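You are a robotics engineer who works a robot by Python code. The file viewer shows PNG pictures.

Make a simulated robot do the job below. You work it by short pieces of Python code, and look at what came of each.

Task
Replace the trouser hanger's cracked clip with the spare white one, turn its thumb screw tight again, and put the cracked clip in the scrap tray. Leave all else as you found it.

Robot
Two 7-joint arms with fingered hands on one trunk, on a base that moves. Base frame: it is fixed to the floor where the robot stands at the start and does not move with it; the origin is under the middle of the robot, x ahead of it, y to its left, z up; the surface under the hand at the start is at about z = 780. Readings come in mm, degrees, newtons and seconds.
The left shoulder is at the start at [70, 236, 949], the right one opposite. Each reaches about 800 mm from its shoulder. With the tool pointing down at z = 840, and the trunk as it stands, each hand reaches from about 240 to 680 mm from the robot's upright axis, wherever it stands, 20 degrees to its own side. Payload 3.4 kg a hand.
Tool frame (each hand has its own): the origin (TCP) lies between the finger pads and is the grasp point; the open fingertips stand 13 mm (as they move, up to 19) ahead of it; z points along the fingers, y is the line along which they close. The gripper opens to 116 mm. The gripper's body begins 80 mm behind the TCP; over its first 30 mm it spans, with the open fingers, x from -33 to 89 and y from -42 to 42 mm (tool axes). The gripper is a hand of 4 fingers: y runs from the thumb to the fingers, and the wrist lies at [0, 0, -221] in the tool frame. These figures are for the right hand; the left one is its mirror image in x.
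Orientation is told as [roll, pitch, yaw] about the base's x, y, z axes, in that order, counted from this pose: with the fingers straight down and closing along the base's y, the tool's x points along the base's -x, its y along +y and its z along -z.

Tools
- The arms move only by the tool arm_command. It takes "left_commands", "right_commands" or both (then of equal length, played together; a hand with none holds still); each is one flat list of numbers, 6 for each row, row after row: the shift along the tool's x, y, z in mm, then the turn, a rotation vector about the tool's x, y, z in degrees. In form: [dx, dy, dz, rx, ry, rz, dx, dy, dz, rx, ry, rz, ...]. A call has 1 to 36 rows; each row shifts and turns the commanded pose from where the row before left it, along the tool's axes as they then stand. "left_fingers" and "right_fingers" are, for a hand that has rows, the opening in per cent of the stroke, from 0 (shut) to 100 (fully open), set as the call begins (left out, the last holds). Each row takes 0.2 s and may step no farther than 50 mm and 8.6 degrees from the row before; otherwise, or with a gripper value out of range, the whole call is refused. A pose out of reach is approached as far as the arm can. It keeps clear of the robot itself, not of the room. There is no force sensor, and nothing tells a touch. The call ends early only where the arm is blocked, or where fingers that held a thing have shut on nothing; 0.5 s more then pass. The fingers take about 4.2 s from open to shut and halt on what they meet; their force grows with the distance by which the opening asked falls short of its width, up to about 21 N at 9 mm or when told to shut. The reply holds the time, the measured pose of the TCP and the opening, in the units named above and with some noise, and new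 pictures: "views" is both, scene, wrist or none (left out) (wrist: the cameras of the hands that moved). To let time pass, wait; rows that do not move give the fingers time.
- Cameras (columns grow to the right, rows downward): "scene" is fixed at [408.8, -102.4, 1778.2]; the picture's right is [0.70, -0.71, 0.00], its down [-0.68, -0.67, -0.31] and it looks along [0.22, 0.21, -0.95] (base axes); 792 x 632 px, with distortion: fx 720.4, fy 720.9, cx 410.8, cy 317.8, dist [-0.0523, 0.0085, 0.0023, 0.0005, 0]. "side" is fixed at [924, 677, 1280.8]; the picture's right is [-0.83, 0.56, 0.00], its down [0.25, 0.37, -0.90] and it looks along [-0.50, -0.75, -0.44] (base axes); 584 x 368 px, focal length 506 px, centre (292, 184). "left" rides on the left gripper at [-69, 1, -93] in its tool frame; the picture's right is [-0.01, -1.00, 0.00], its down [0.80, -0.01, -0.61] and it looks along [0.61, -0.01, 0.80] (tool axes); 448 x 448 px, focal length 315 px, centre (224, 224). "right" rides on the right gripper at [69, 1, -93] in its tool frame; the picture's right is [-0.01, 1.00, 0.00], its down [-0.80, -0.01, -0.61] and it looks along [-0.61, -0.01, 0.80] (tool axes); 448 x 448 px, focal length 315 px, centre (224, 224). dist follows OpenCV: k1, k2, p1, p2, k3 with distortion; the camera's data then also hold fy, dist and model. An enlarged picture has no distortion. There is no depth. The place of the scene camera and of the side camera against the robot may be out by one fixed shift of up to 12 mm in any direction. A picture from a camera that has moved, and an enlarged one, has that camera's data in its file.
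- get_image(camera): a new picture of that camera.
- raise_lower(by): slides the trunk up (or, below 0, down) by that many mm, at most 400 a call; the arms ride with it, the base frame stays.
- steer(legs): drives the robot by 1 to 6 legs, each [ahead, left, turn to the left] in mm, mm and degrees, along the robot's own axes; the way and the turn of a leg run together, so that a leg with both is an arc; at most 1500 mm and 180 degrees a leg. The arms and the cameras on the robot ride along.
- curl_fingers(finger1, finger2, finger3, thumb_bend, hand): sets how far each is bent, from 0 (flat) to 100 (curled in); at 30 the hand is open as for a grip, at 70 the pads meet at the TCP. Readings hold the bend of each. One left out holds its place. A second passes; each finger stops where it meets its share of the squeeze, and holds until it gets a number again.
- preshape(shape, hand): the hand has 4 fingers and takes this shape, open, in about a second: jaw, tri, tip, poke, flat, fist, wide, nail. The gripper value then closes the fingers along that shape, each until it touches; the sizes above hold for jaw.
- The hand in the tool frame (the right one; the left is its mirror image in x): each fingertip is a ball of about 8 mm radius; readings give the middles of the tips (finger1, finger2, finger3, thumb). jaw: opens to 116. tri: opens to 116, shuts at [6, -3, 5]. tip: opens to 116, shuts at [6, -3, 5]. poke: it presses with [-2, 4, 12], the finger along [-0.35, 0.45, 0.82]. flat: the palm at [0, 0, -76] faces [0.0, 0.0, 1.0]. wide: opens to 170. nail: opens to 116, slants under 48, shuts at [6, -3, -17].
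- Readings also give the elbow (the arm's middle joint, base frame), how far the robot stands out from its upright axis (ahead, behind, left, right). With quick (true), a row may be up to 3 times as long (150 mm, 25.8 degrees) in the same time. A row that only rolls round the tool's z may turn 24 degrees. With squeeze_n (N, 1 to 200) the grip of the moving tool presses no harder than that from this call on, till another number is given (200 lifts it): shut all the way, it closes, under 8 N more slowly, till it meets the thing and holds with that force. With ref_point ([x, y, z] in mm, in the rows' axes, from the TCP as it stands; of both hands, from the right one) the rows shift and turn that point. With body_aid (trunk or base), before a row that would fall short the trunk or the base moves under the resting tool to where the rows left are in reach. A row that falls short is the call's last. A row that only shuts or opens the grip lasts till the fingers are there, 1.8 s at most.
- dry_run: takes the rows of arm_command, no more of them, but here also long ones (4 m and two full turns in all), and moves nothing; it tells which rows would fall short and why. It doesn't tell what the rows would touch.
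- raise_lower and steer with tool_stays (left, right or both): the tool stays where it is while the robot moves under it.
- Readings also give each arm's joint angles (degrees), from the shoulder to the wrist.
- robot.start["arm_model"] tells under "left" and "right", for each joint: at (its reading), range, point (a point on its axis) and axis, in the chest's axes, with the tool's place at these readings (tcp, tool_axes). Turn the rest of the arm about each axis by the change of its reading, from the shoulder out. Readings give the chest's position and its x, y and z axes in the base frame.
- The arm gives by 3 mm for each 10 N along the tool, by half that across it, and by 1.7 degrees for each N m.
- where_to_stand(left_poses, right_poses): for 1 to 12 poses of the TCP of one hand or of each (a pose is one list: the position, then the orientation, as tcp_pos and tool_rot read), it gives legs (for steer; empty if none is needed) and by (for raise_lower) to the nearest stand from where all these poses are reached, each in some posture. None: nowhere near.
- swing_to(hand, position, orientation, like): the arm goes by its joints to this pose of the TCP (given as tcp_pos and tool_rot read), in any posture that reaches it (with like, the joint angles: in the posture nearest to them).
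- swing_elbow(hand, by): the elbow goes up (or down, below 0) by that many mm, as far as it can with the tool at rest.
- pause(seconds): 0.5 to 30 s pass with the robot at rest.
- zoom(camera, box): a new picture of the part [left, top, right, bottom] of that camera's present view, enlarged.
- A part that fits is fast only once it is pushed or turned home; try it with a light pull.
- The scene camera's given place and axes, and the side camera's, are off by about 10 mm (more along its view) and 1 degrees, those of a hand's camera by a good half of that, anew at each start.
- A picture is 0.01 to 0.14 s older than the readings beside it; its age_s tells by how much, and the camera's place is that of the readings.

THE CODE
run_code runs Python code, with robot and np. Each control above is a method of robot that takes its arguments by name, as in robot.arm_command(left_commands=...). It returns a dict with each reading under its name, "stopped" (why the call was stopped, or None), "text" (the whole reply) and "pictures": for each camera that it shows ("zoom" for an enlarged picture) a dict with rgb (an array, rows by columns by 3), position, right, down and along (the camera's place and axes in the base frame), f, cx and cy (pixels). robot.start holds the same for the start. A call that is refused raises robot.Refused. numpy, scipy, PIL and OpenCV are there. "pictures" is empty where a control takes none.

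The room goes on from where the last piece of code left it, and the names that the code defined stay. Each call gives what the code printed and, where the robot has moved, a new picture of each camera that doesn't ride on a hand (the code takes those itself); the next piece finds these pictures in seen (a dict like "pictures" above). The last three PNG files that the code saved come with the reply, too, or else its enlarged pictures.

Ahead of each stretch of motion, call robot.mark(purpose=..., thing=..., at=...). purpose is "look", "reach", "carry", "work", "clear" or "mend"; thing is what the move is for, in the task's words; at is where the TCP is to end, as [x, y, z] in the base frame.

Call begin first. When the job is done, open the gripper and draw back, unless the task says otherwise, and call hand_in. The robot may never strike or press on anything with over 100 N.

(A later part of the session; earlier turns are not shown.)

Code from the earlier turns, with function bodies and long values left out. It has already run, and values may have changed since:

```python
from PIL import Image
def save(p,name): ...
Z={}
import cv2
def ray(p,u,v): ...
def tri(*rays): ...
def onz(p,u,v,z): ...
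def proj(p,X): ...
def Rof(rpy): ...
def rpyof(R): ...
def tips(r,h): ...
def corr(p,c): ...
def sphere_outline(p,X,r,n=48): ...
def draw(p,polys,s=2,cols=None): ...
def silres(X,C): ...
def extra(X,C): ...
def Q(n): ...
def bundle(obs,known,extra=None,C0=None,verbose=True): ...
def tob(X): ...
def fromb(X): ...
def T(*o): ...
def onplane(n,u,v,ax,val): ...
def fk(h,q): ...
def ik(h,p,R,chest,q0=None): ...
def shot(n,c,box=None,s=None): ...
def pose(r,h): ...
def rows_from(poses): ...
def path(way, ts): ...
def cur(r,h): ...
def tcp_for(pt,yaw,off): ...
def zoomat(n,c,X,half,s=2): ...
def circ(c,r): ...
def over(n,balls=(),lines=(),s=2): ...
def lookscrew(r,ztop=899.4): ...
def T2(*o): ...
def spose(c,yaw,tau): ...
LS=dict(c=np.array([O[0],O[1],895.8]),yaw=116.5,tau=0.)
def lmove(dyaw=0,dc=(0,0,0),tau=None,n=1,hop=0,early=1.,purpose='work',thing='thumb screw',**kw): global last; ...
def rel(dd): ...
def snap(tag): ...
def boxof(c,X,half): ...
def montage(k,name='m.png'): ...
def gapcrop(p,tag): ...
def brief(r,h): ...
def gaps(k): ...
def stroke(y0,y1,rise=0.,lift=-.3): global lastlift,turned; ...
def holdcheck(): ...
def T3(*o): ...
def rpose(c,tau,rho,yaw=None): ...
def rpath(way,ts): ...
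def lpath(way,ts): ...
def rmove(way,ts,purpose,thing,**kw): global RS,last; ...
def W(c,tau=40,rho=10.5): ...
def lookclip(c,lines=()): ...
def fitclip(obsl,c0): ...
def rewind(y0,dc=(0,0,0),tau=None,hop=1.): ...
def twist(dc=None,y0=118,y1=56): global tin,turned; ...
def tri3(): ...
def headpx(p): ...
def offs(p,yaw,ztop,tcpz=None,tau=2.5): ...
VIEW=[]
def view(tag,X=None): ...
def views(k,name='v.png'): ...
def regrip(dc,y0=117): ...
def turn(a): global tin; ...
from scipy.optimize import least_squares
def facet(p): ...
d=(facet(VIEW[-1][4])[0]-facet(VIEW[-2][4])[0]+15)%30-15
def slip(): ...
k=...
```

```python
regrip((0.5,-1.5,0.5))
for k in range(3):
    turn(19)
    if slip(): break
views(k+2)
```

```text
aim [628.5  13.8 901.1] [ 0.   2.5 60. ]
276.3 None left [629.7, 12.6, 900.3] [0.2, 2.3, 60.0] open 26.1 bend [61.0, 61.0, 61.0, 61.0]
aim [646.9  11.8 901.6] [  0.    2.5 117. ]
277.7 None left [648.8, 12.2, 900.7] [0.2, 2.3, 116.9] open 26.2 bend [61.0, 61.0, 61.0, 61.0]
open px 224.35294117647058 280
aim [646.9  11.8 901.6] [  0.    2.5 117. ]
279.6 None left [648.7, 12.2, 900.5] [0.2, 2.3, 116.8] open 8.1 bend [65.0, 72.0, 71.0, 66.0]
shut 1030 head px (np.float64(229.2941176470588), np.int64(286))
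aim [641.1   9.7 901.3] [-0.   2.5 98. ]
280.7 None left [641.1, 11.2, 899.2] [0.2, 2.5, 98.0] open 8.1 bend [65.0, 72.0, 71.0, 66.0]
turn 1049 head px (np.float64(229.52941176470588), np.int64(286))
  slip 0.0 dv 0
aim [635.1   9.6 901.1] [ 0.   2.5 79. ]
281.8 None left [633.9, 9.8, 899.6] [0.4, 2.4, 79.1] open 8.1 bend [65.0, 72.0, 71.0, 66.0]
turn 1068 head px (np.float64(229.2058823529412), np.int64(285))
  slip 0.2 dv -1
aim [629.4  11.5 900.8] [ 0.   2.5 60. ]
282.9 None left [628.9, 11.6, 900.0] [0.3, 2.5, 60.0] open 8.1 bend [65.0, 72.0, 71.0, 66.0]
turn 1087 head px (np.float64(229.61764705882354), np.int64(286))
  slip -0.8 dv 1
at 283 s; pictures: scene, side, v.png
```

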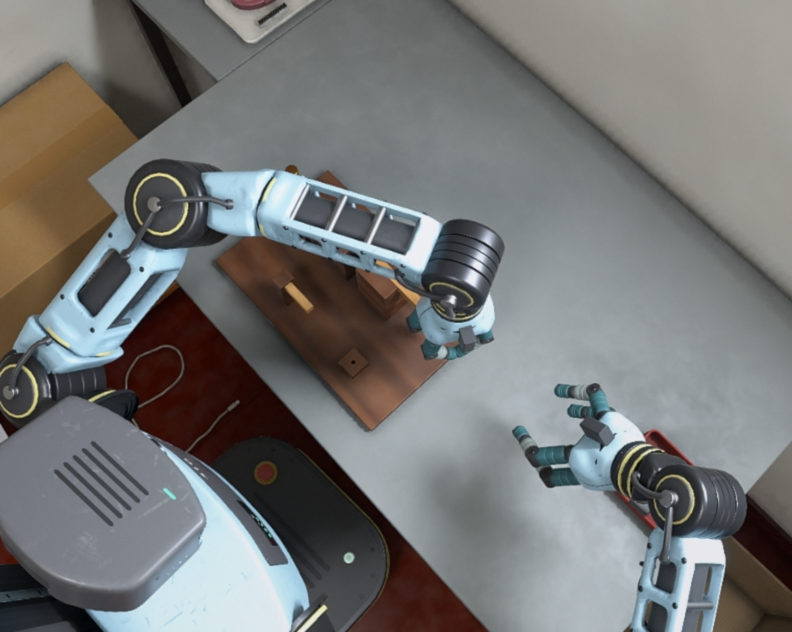

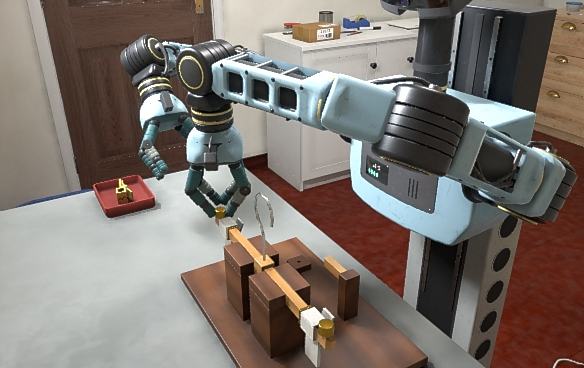

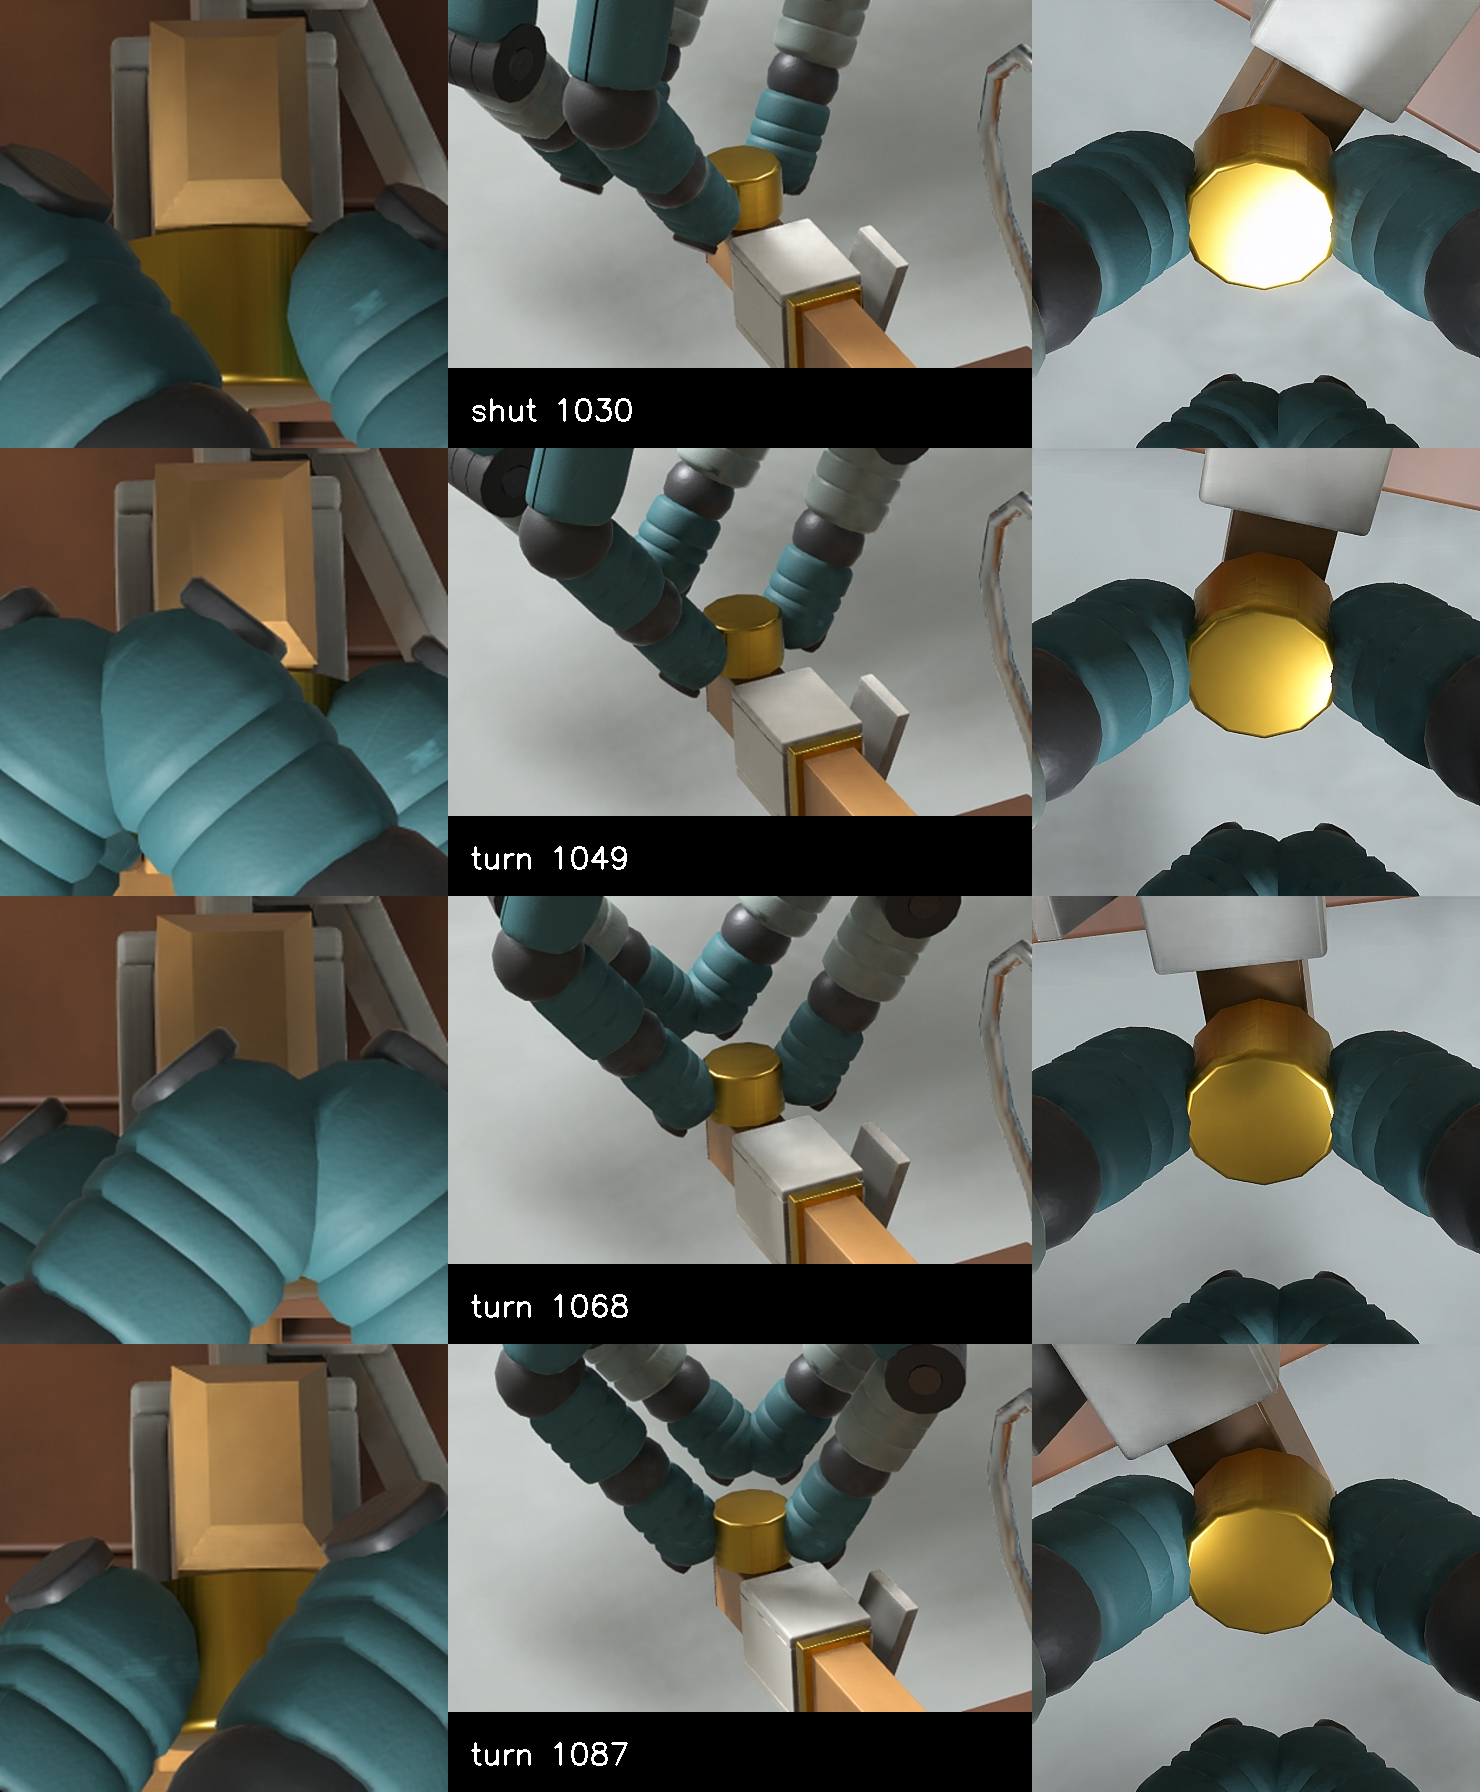

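```python
regrip((-0.9,0.8,0.8))
for k in range(3):
    turn(19)
    if slip(): break
views(k+2)
```

```text
aim [629.4  11.5 900.8] [ 0.   2.5 60. ]
284.4 None left [628.9, 11.8, 900.1] [0.3, 2.5, 60.0] open 26.0 bend [61.0, 61.0, 61.0, 61.0]
aim [646.4  11.8 901.6] [  0.    2.5 117. ]
285.9 None left [645.9, 12.6, 900.2] [0.1, 2.5, 117.1] open 25.7 bend [61.0, 61.0, 61.0, 61.0]
open px 231.11764705882354 284
aim [646.4  11.8 901.6] [  0.    2.5 117. ]
287.6 None left [645.9, 12.7, 900.0] [0.1, 2.5, 117.0] open 10.0 bend [66.0, 72.0, 72.0, 65.0]
shut 1087 head px (np.float64(229.38235294117646), np.int64(291))
aim [640.7   9.7 901.4] [-0.   2.5 98. ]
288.7 None left [640.3, 10.0, 899.9] [0.3, 2.3, 98.0] open 10.0 bend [66.0, 72.0, 72.0, 65.0]
turn 1106 head px (np.float64(229.47058823529412), np.int64(290))
  slip 0.7 dv -1
aim [634.6   9.6 901.1] [ 0.   2.5 79. ]
289.8 None left [634.5, 10.5, 900.3] [0.0, 2.5, 79.0] open 10.0 bend [66.0, 72.0, 72.0, 65.0]
turn 1125 head px (np.float64(229.8235294117647), np.int64(291))
  slip 0.4 dv 1
aim [629.   11.5 900.9] [ 0.   2.5 60. ]
290.9 None left [628.1, 12.9, 899.3] [0.0, 2.5, 60.0] open 10.0 bend [66.0, 72.0, 72.0, 65.0]
turn 1144 head px (np.float64(231.3235294117647), np.int64(290))
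  slip 2.3 dv -1
at 291 s; pictures: scene, side, v.png
```

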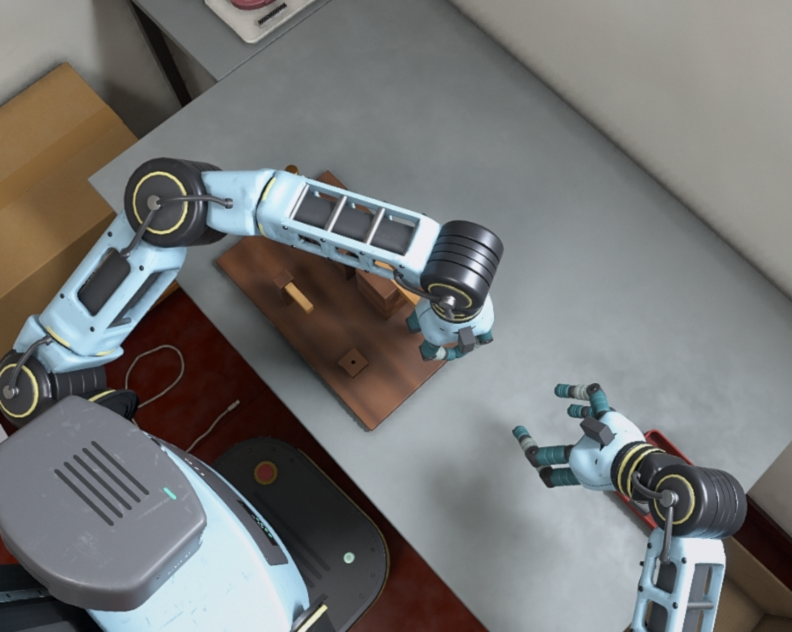

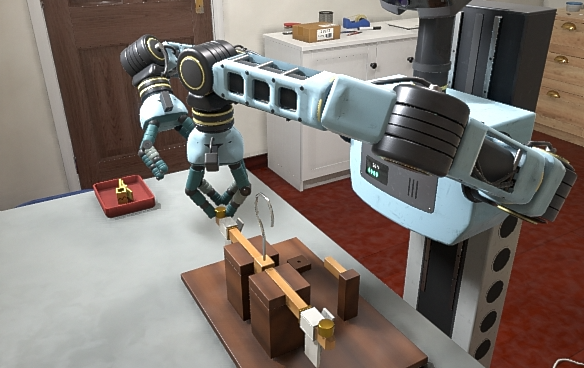

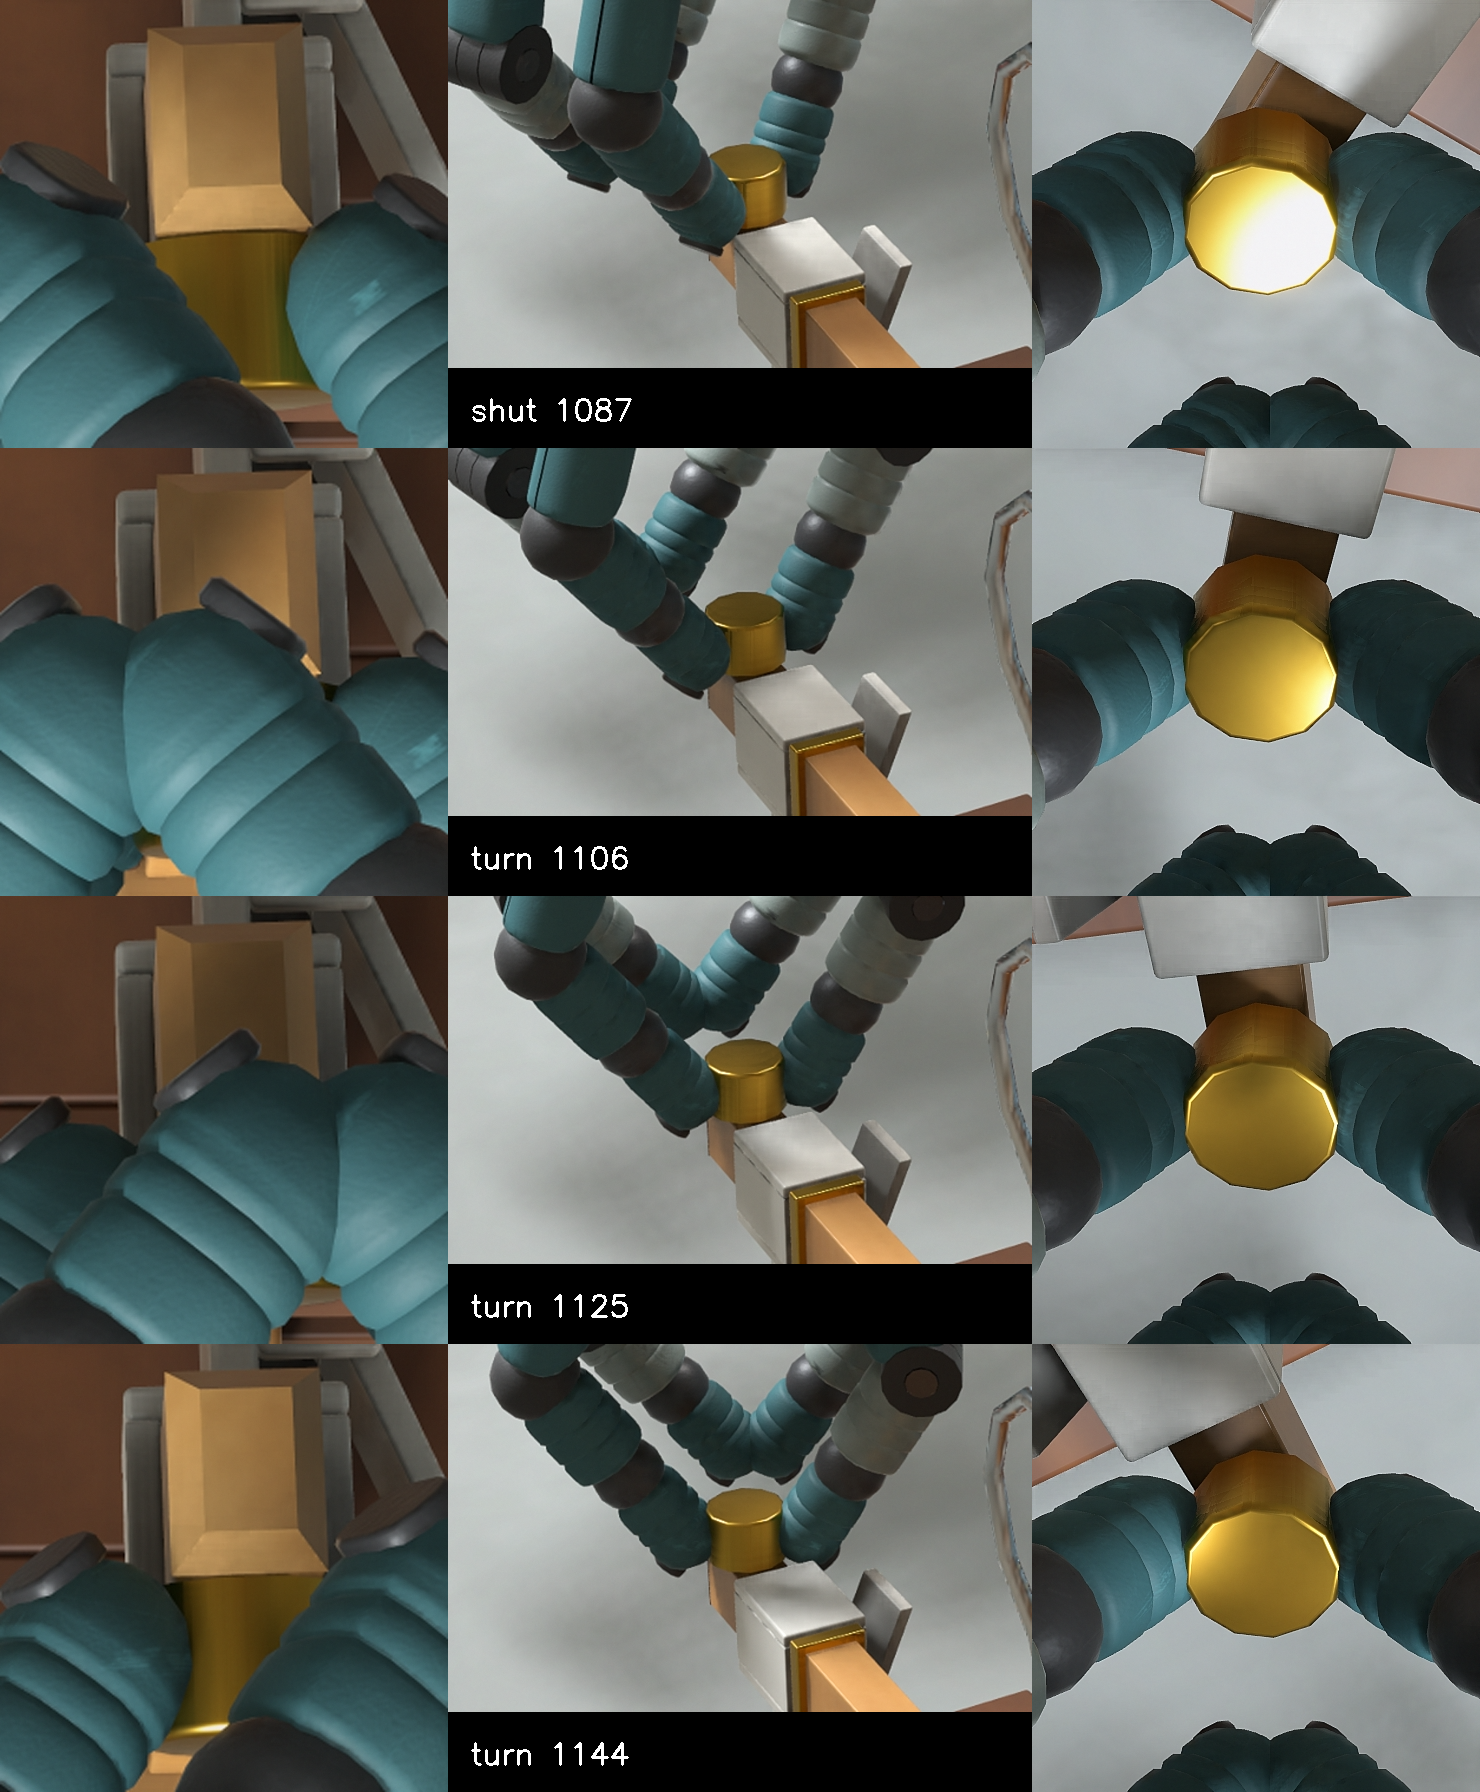

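```python
regrip((-1.1,0.4,0.9))
for k in range(4):
    turn(14)
    if slip(): break
views(min(4,k+2))
print([(v[1],facet(v[4])[0]) for v in VIEW[-8:]])
```

```text
aim [629.   11.5 900.9] [ 0.   2.5 60. ]
292.1 None left [627.6, 13.1, 899.6] [0.0, 2.5, 60.0] open 25.6 bend [61.0, 61.0, 61.0, 61.0]
aim [645.8  11.5 901.8] [  0.    2.5 117. ]
293.6 None left [644.4, 11.2, 902.0] [-0.2, 2.5, 116.9] open 25.6 bend [61.0, 61.0, 61.0, 61.0]
open px 242.58823529411765 279
aim [645.8  11.5 901.8] [  0.    2.5 117. ]
295.4 None left [646.1, 12.7, 900.2] [0.1, 2.4, 117.0] open 9.0 bend [66.0, 72.0, 72.0, 66.0]
shut 1144 head px (np.float64(235.97058823529412), np.int64(286))
aim [641.6   9.7 901.6] [  0.    2.5 103. ]
296.3 None left [641.3, 9.8, 900.3] [0.1, 2.3, 103.3] open 9.0 bend [66.0, 72.0, 72.0, 66.0]
turn 1158 head px (np.float64(235.58823529411765), np.int64(285))
  slip 3.1 dv -1
[(1068, np.float64(17.3)), (1087, np.float64(16.5)), (1087, np.float64(19.2)), (1106, np.float64(19.9)), (1125, np.float64(20.3)), (1144, np.float64(22.6)), (1144, np.float64(26.0)), (1158, np.float64(29.1))]
at 296 s; pictures: scene, side, v.png
```

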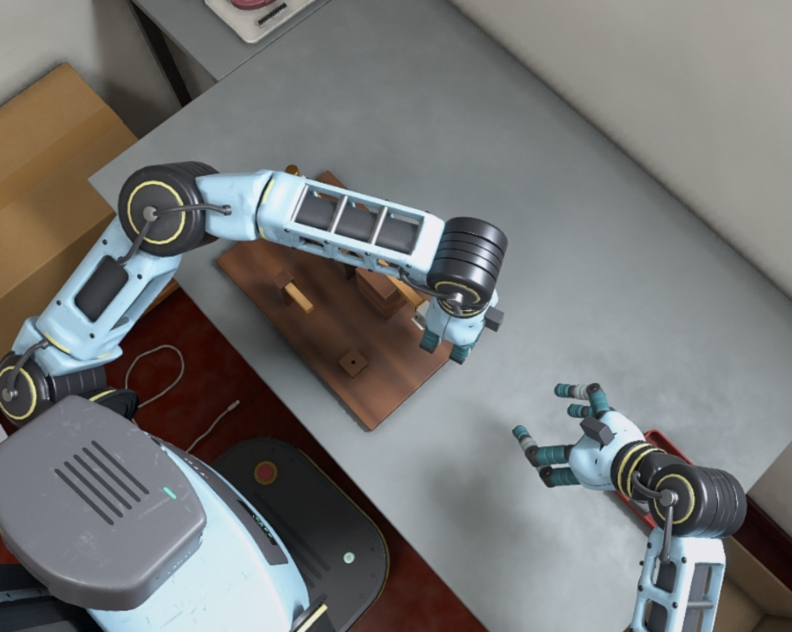

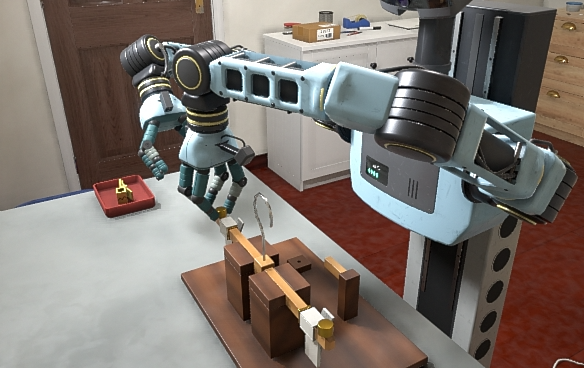

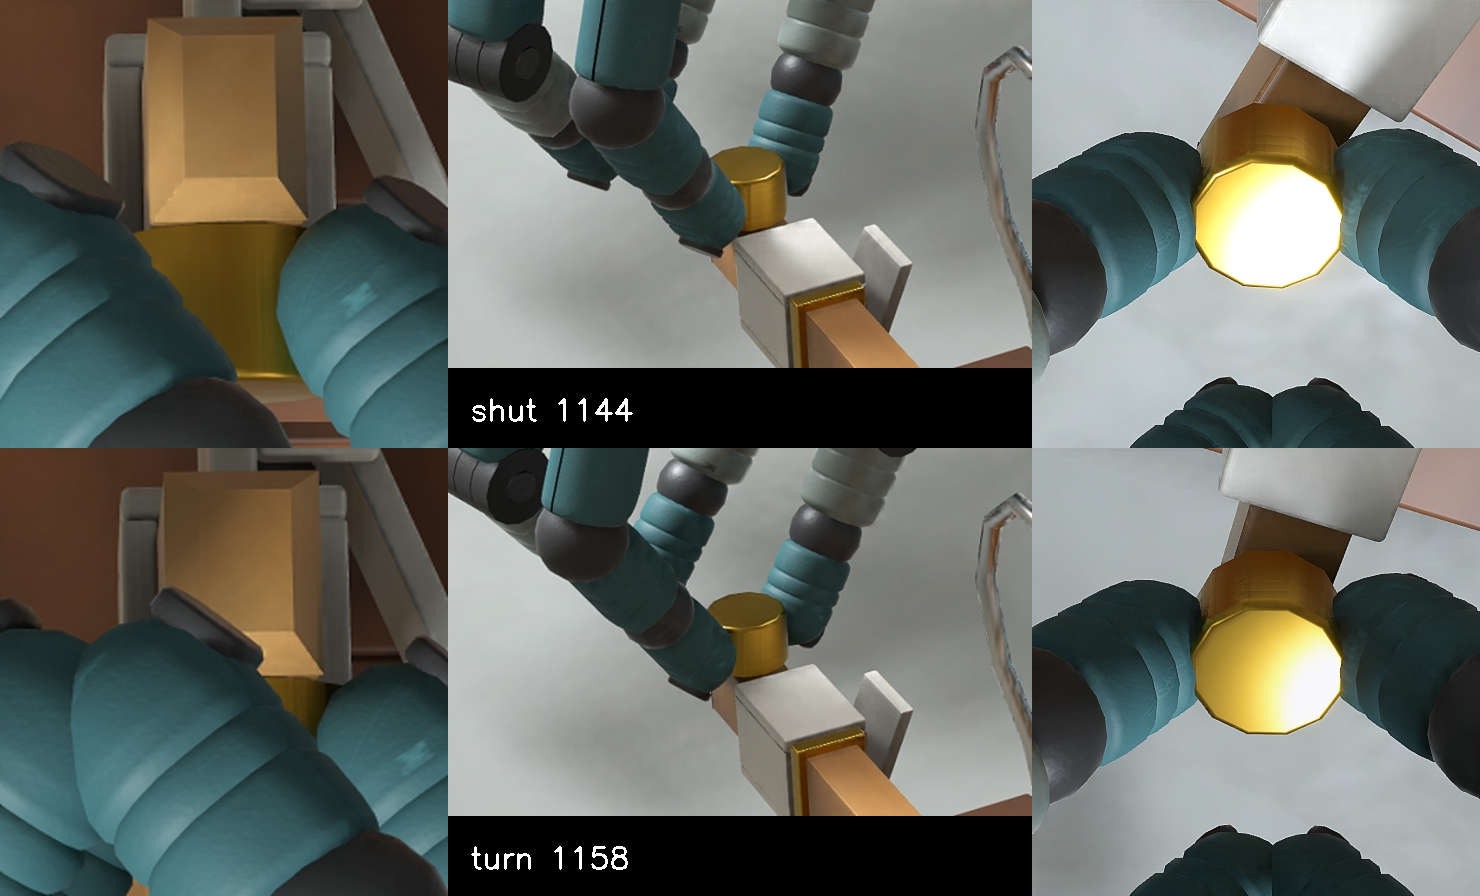

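```python
for k in range(3):
    turn(14);slip()
    d=(facet(VIEW[-1][4])[0]-facet(VIEW[-2][4])[0]+5)%30-5
    if d>7 or abs(headpx(VIEW[-1][4])[1]-285)>10: break
views(min(4,k+2))
print([(v[1],facet(v[4])[0]) for v in VIEW[-6:]])
```

```text
aim [637.2   9.1 901.4] [ 0.   2.5 89. ]
297.3 None left [636.0, 10.7, 900.0] [0.0, 2.4, 89.2] open 8.9 bend [66.0, 72.0, 72.0, 66.0]
turn 1172 head px (np.float64(234.85294117647058), np.int64(283))
  slip 12.9 dv -2
[(1106, np.float64(19.9)), (1125, np.float64(20.3)), (1144, np.float64(22.6)), (1144, np.float64(26.0)), (1158, np.float64(29.1)), (1172, np.float64(12.0))]
at 297 s; pictures: scene, side, v.png
```

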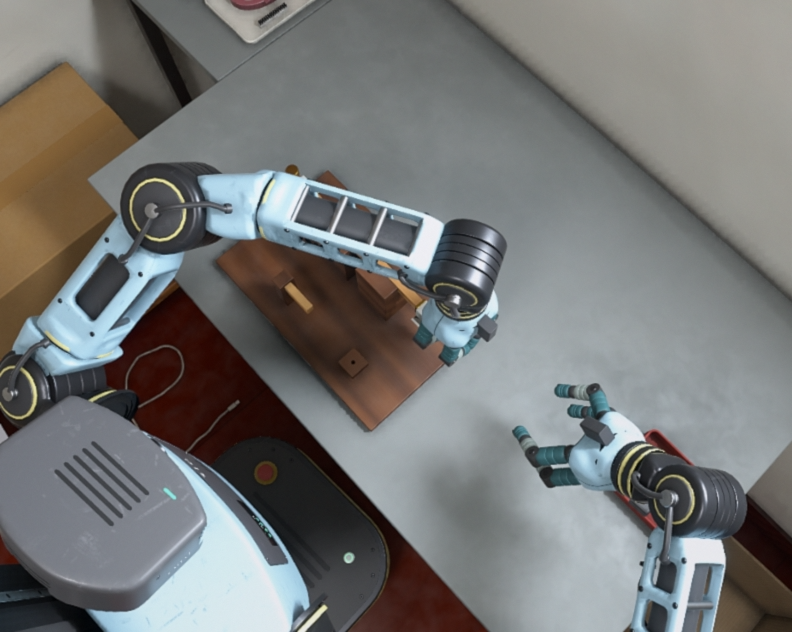

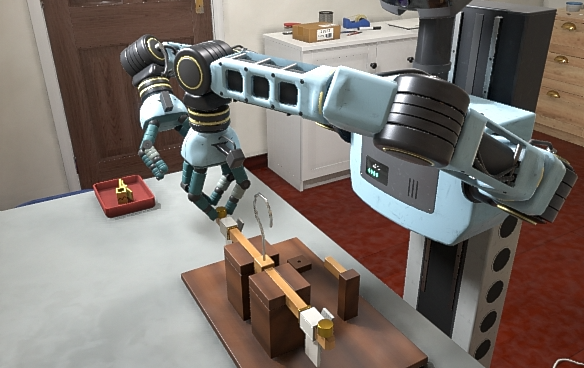

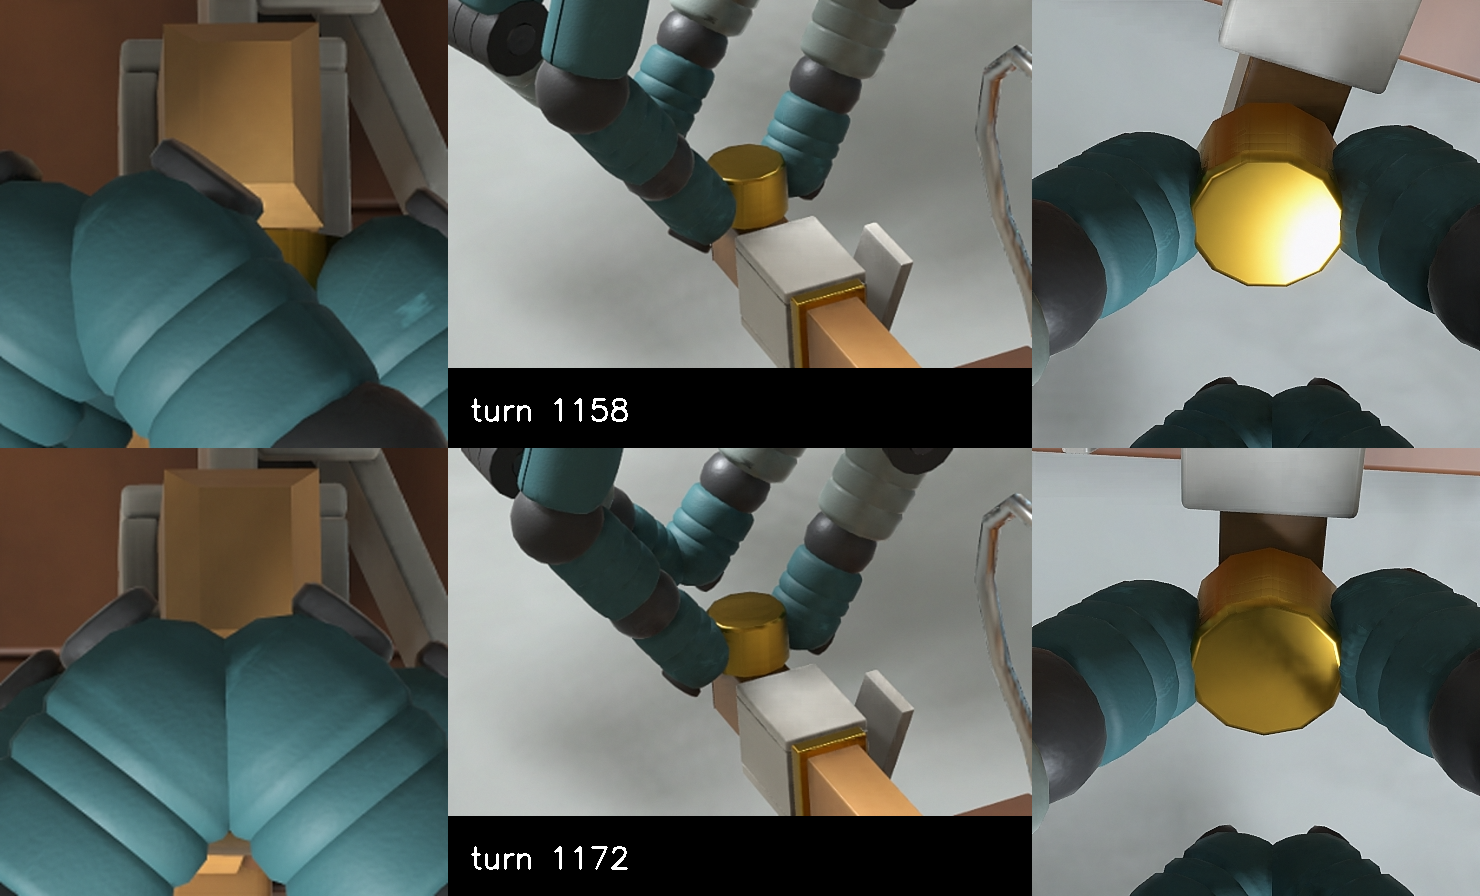

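```python
turn(13);slip()
print([(v[1],facet(v[4])[0]) for v in VIEW[-4:]])
views(2)
```

```text
aim [633.1   9.4 901.2] [ 0.   2.5 76. ]
298.3 None left [632.2, 10.9, 898.8] [0.1, 2.5, 76.4] open 8.9 bend [66.0, 72.0, 72.0, 66.0]
turn 1185 head px (np.float64(234.6764705882353), np.int64(293))
  slip 13.7 dv 10
[(1144, np.float64(26.0)), (1158, np.float64(29.1)), (1172, np.float64(12.0)), (1185, np.float64(25.7))]
at 298 s; pictures: scene, side, v.png
```

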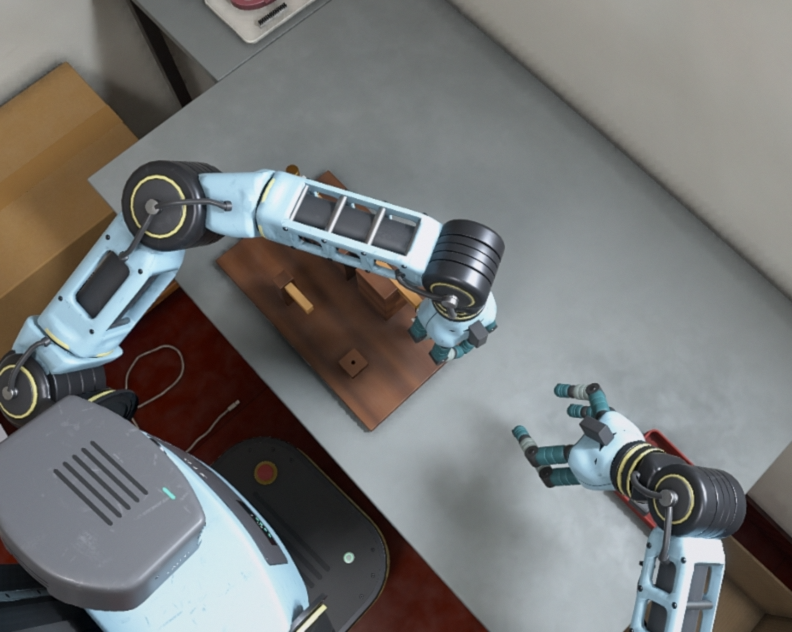

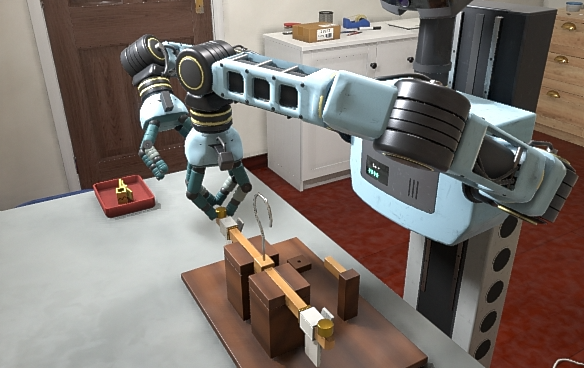

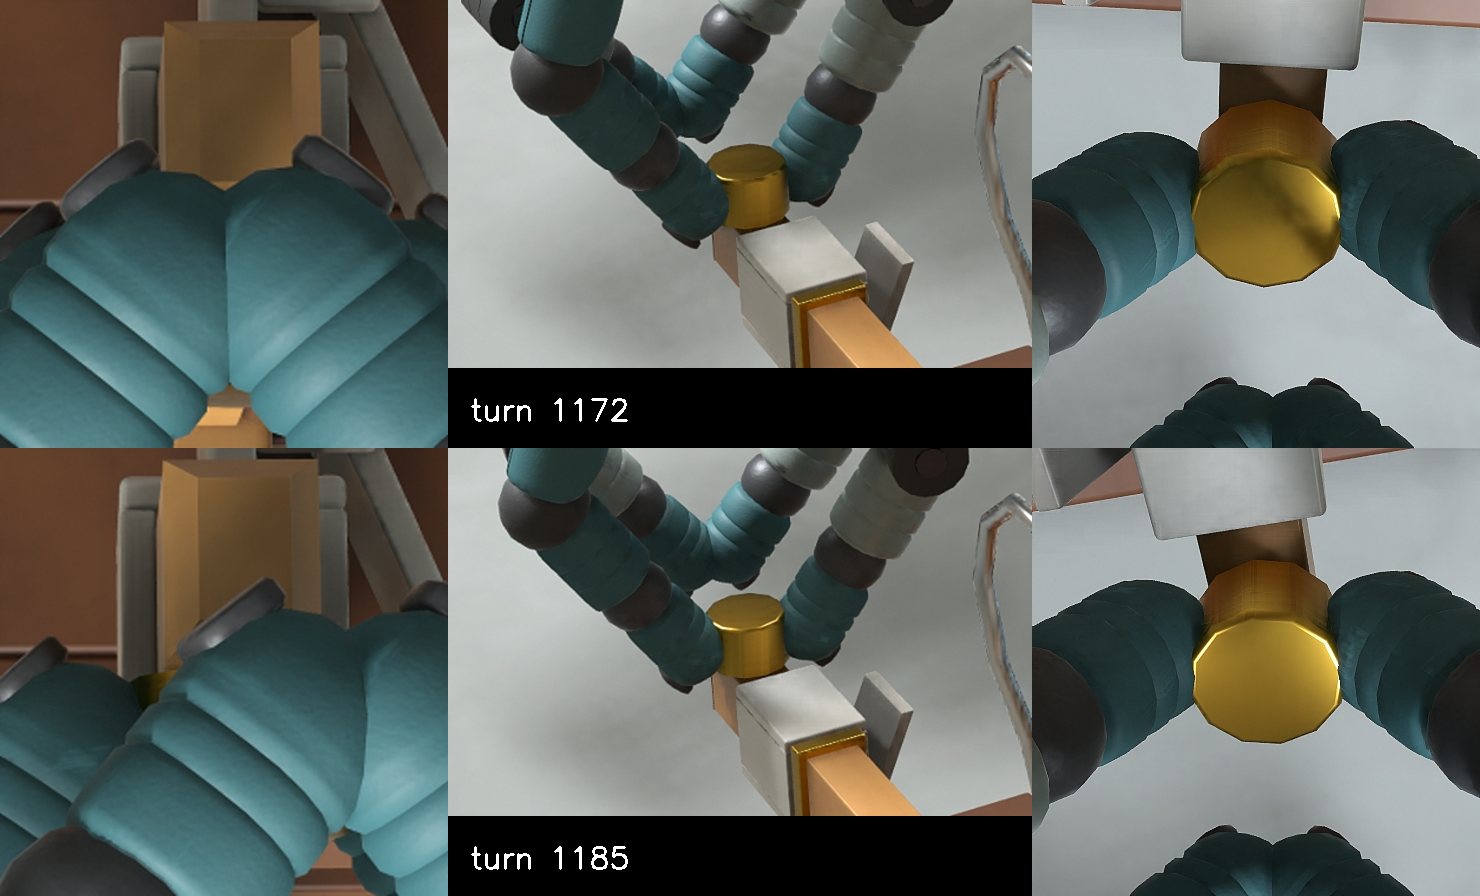

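```python
lmove(left_fingers=25,purpose='clear')
c=LS['c'].copy()
way=[list(c)+[76,2.5],list(c+[0,0,22])+[76,2.5],list(c+[-22,-3,85])+[76,2.5],list(c+[-65,-5,140])+[76,2.5]]
ps=lpath(way,[0,2,5,8])
print(robot.dry_run(left_commands=rows_from(ps))['text'])
```

```text
aim [633.1   9.4 901.2] [ 0.   2.5 76. ]
299.7 None left [633.2, 9.9, 899.7] [0.1, 2.5, 76.1] open 29.7 bend [60.0, 60.0, 60.0, 60.0]
every row is in reach
left fingertips at the last pose, as now bent (base frame): [[551.0, 28.0, 1034.0], [541.0, -9.0, 1036.0], [584.0, -20.0, 1037.0], [593.0, 17.0, 1035.0]]
at 300 s; pictures: scene, side
```

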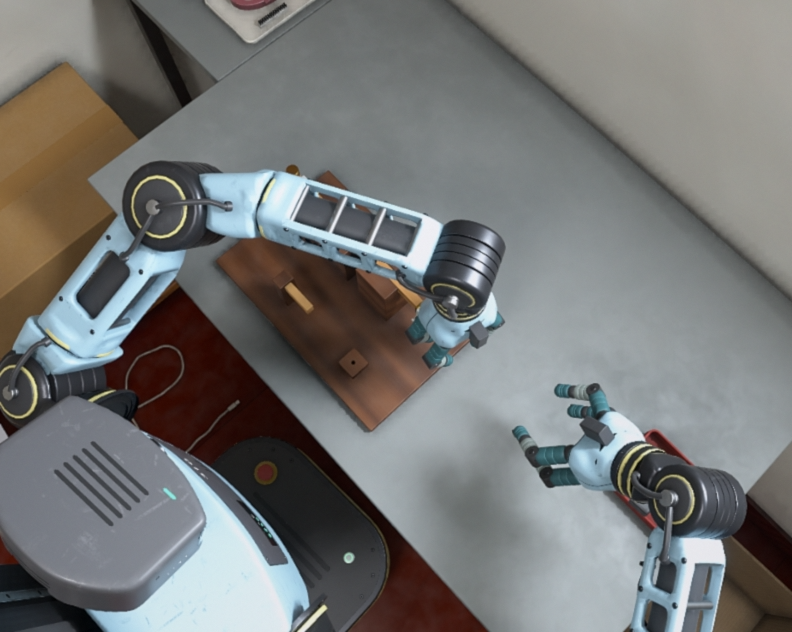

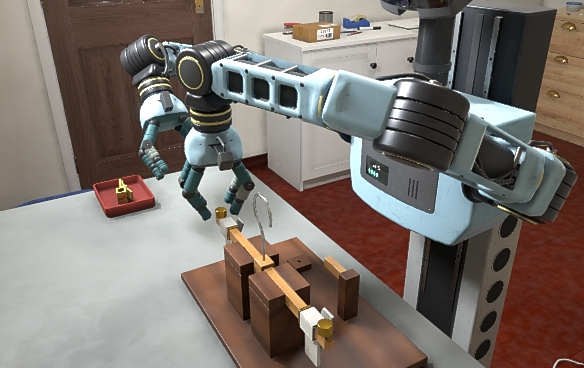

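```python
view('free');f=facet(VIEW[-1][4]);print(f)
assert abs((f[0]-25.7+15)%30-15)<4
robot.mark(purpose='clear',thing='thumb screw',at=[float(x) for x in ps[-1][0]])
last=robot.arm_command(left_commands=rows_from(ps),left_fingers=60);brief(last,'left');LS['c']=np.array(way[-1][:3])
zoomat('R3','right',[638,28,880],60,s=None);zoomat('D3','side',[639,45,875],30,s=None);zoomat('L3','left',[639,45,885],70,s=None);tri3()
zoomat('T','side',[699,-321,800],28,s=None);zoomat('A','side',[630,180,860],100,s=None)
Image.fromarray(np.hstack([Z['T']['rgb'],Z['A']['rgb']])).save('fin.png')
a=robot.start['pictures']['side']['rgb'];shot('_','side');b=Z['_']['rgb']
Image.fromarray(np.vstack([cv2.resize(x[160:368,80:450],None,fx=3,fy=3,interpolation=cv2.INTER_CUBIC) for x in (a,b)])).save('cmp.png')
```

```text
free 1185 head px (np.float64(231.91176470588235), np.int64(286))
(np.float64(26.2), np.float64(9.0))
301.9 None left [567.7, 5.7, 1039.8] [0.1, 2.6, 76.0] open 69.3 bend [46.0, 46.0, 46.0, 46.0]
at 302 s; pictures: scene, side, t3.png, fin.png, cmp.png
```

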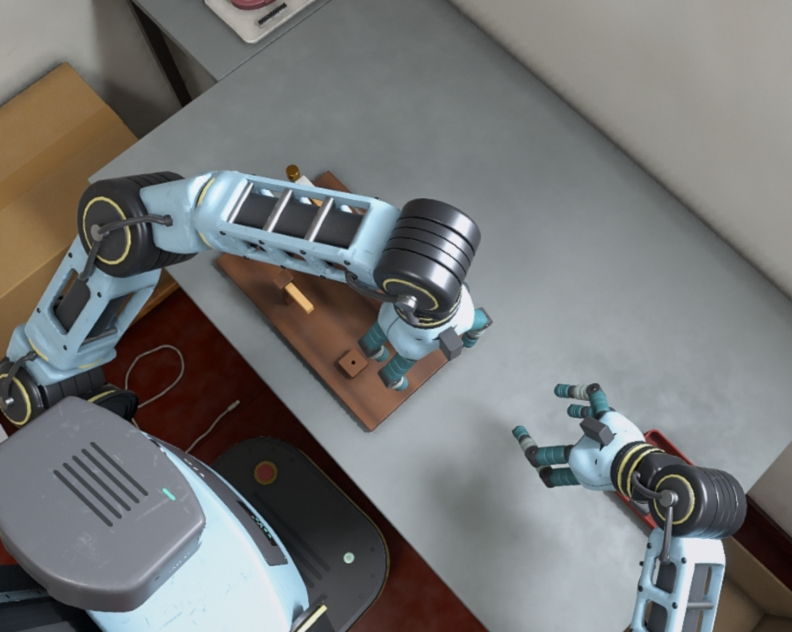

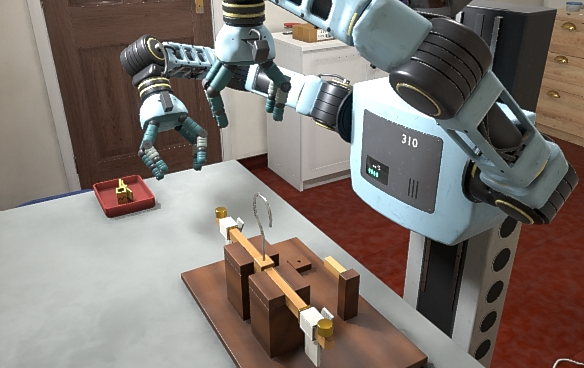

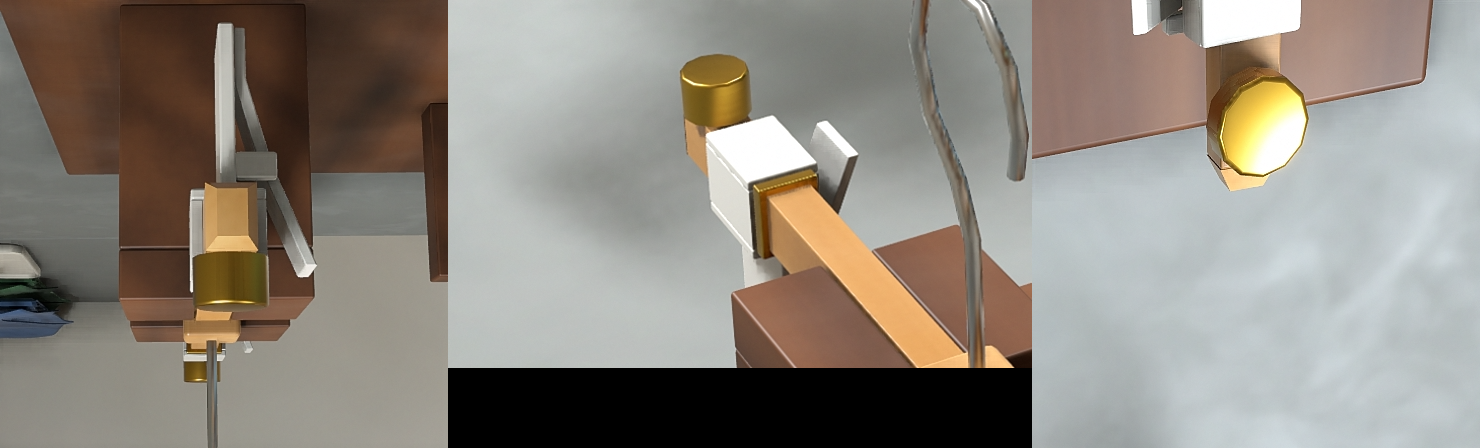

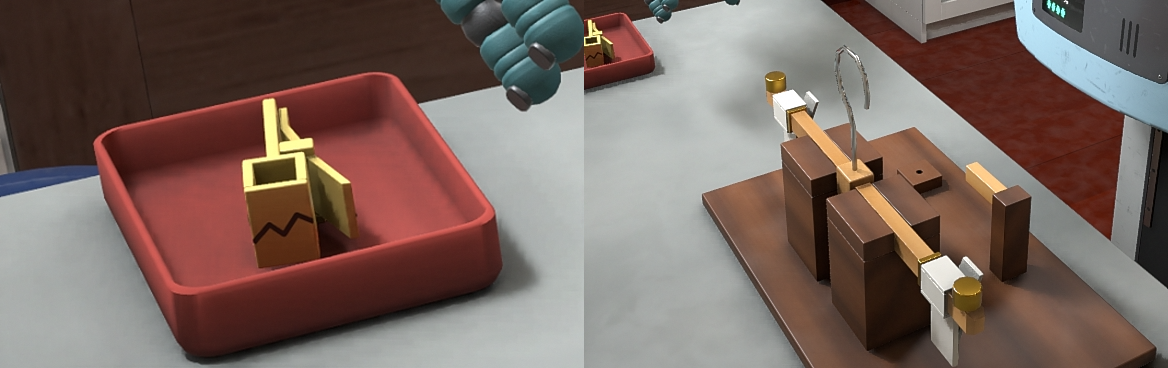

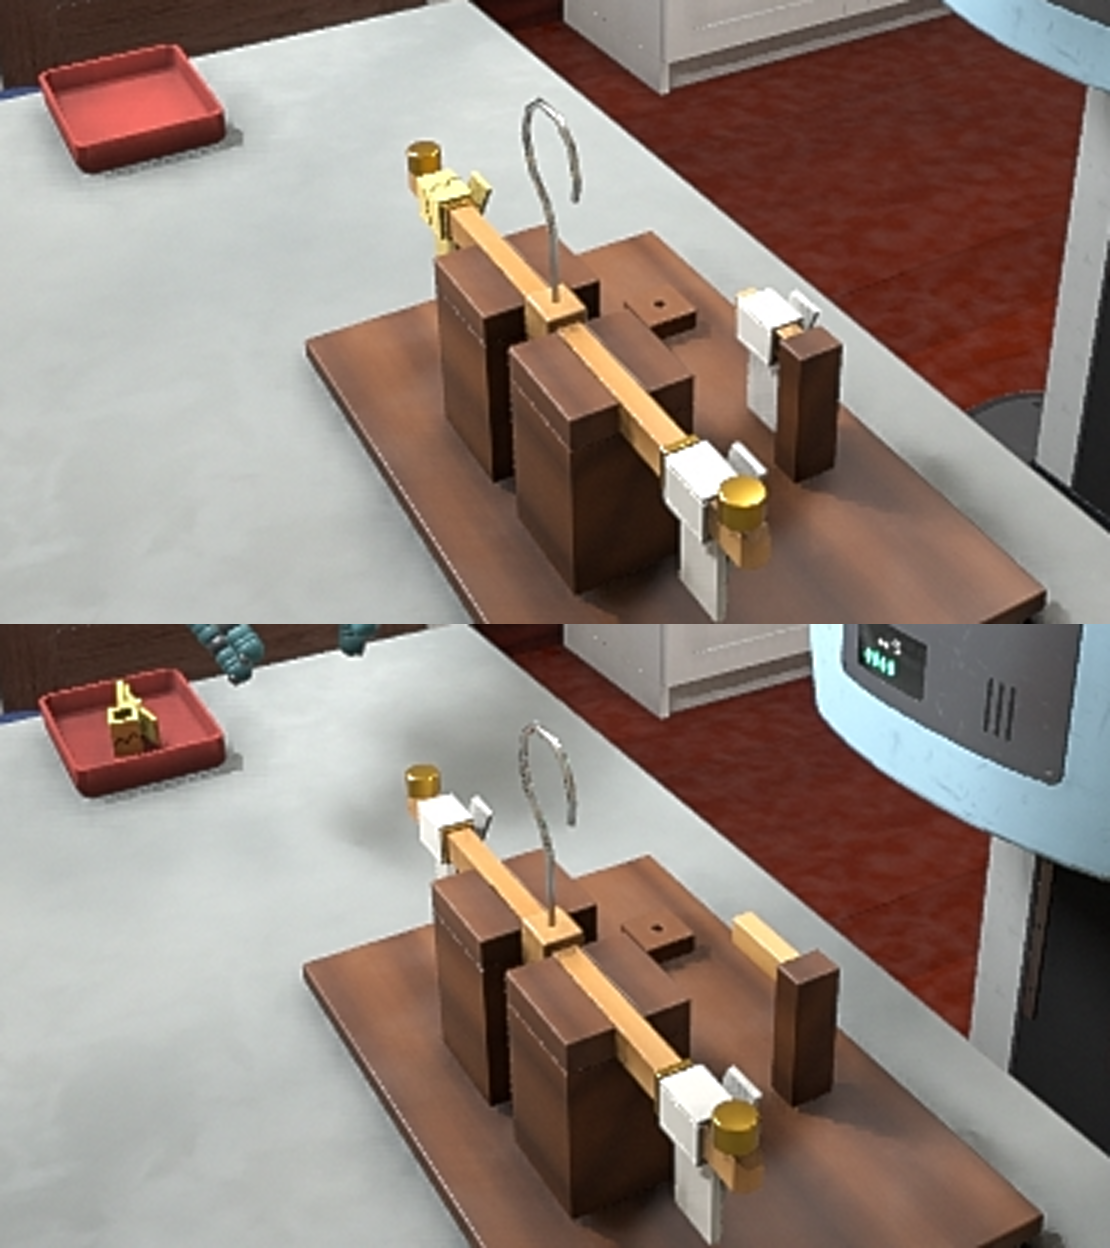

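Request:
hand_in()

```text
Handed in.
```

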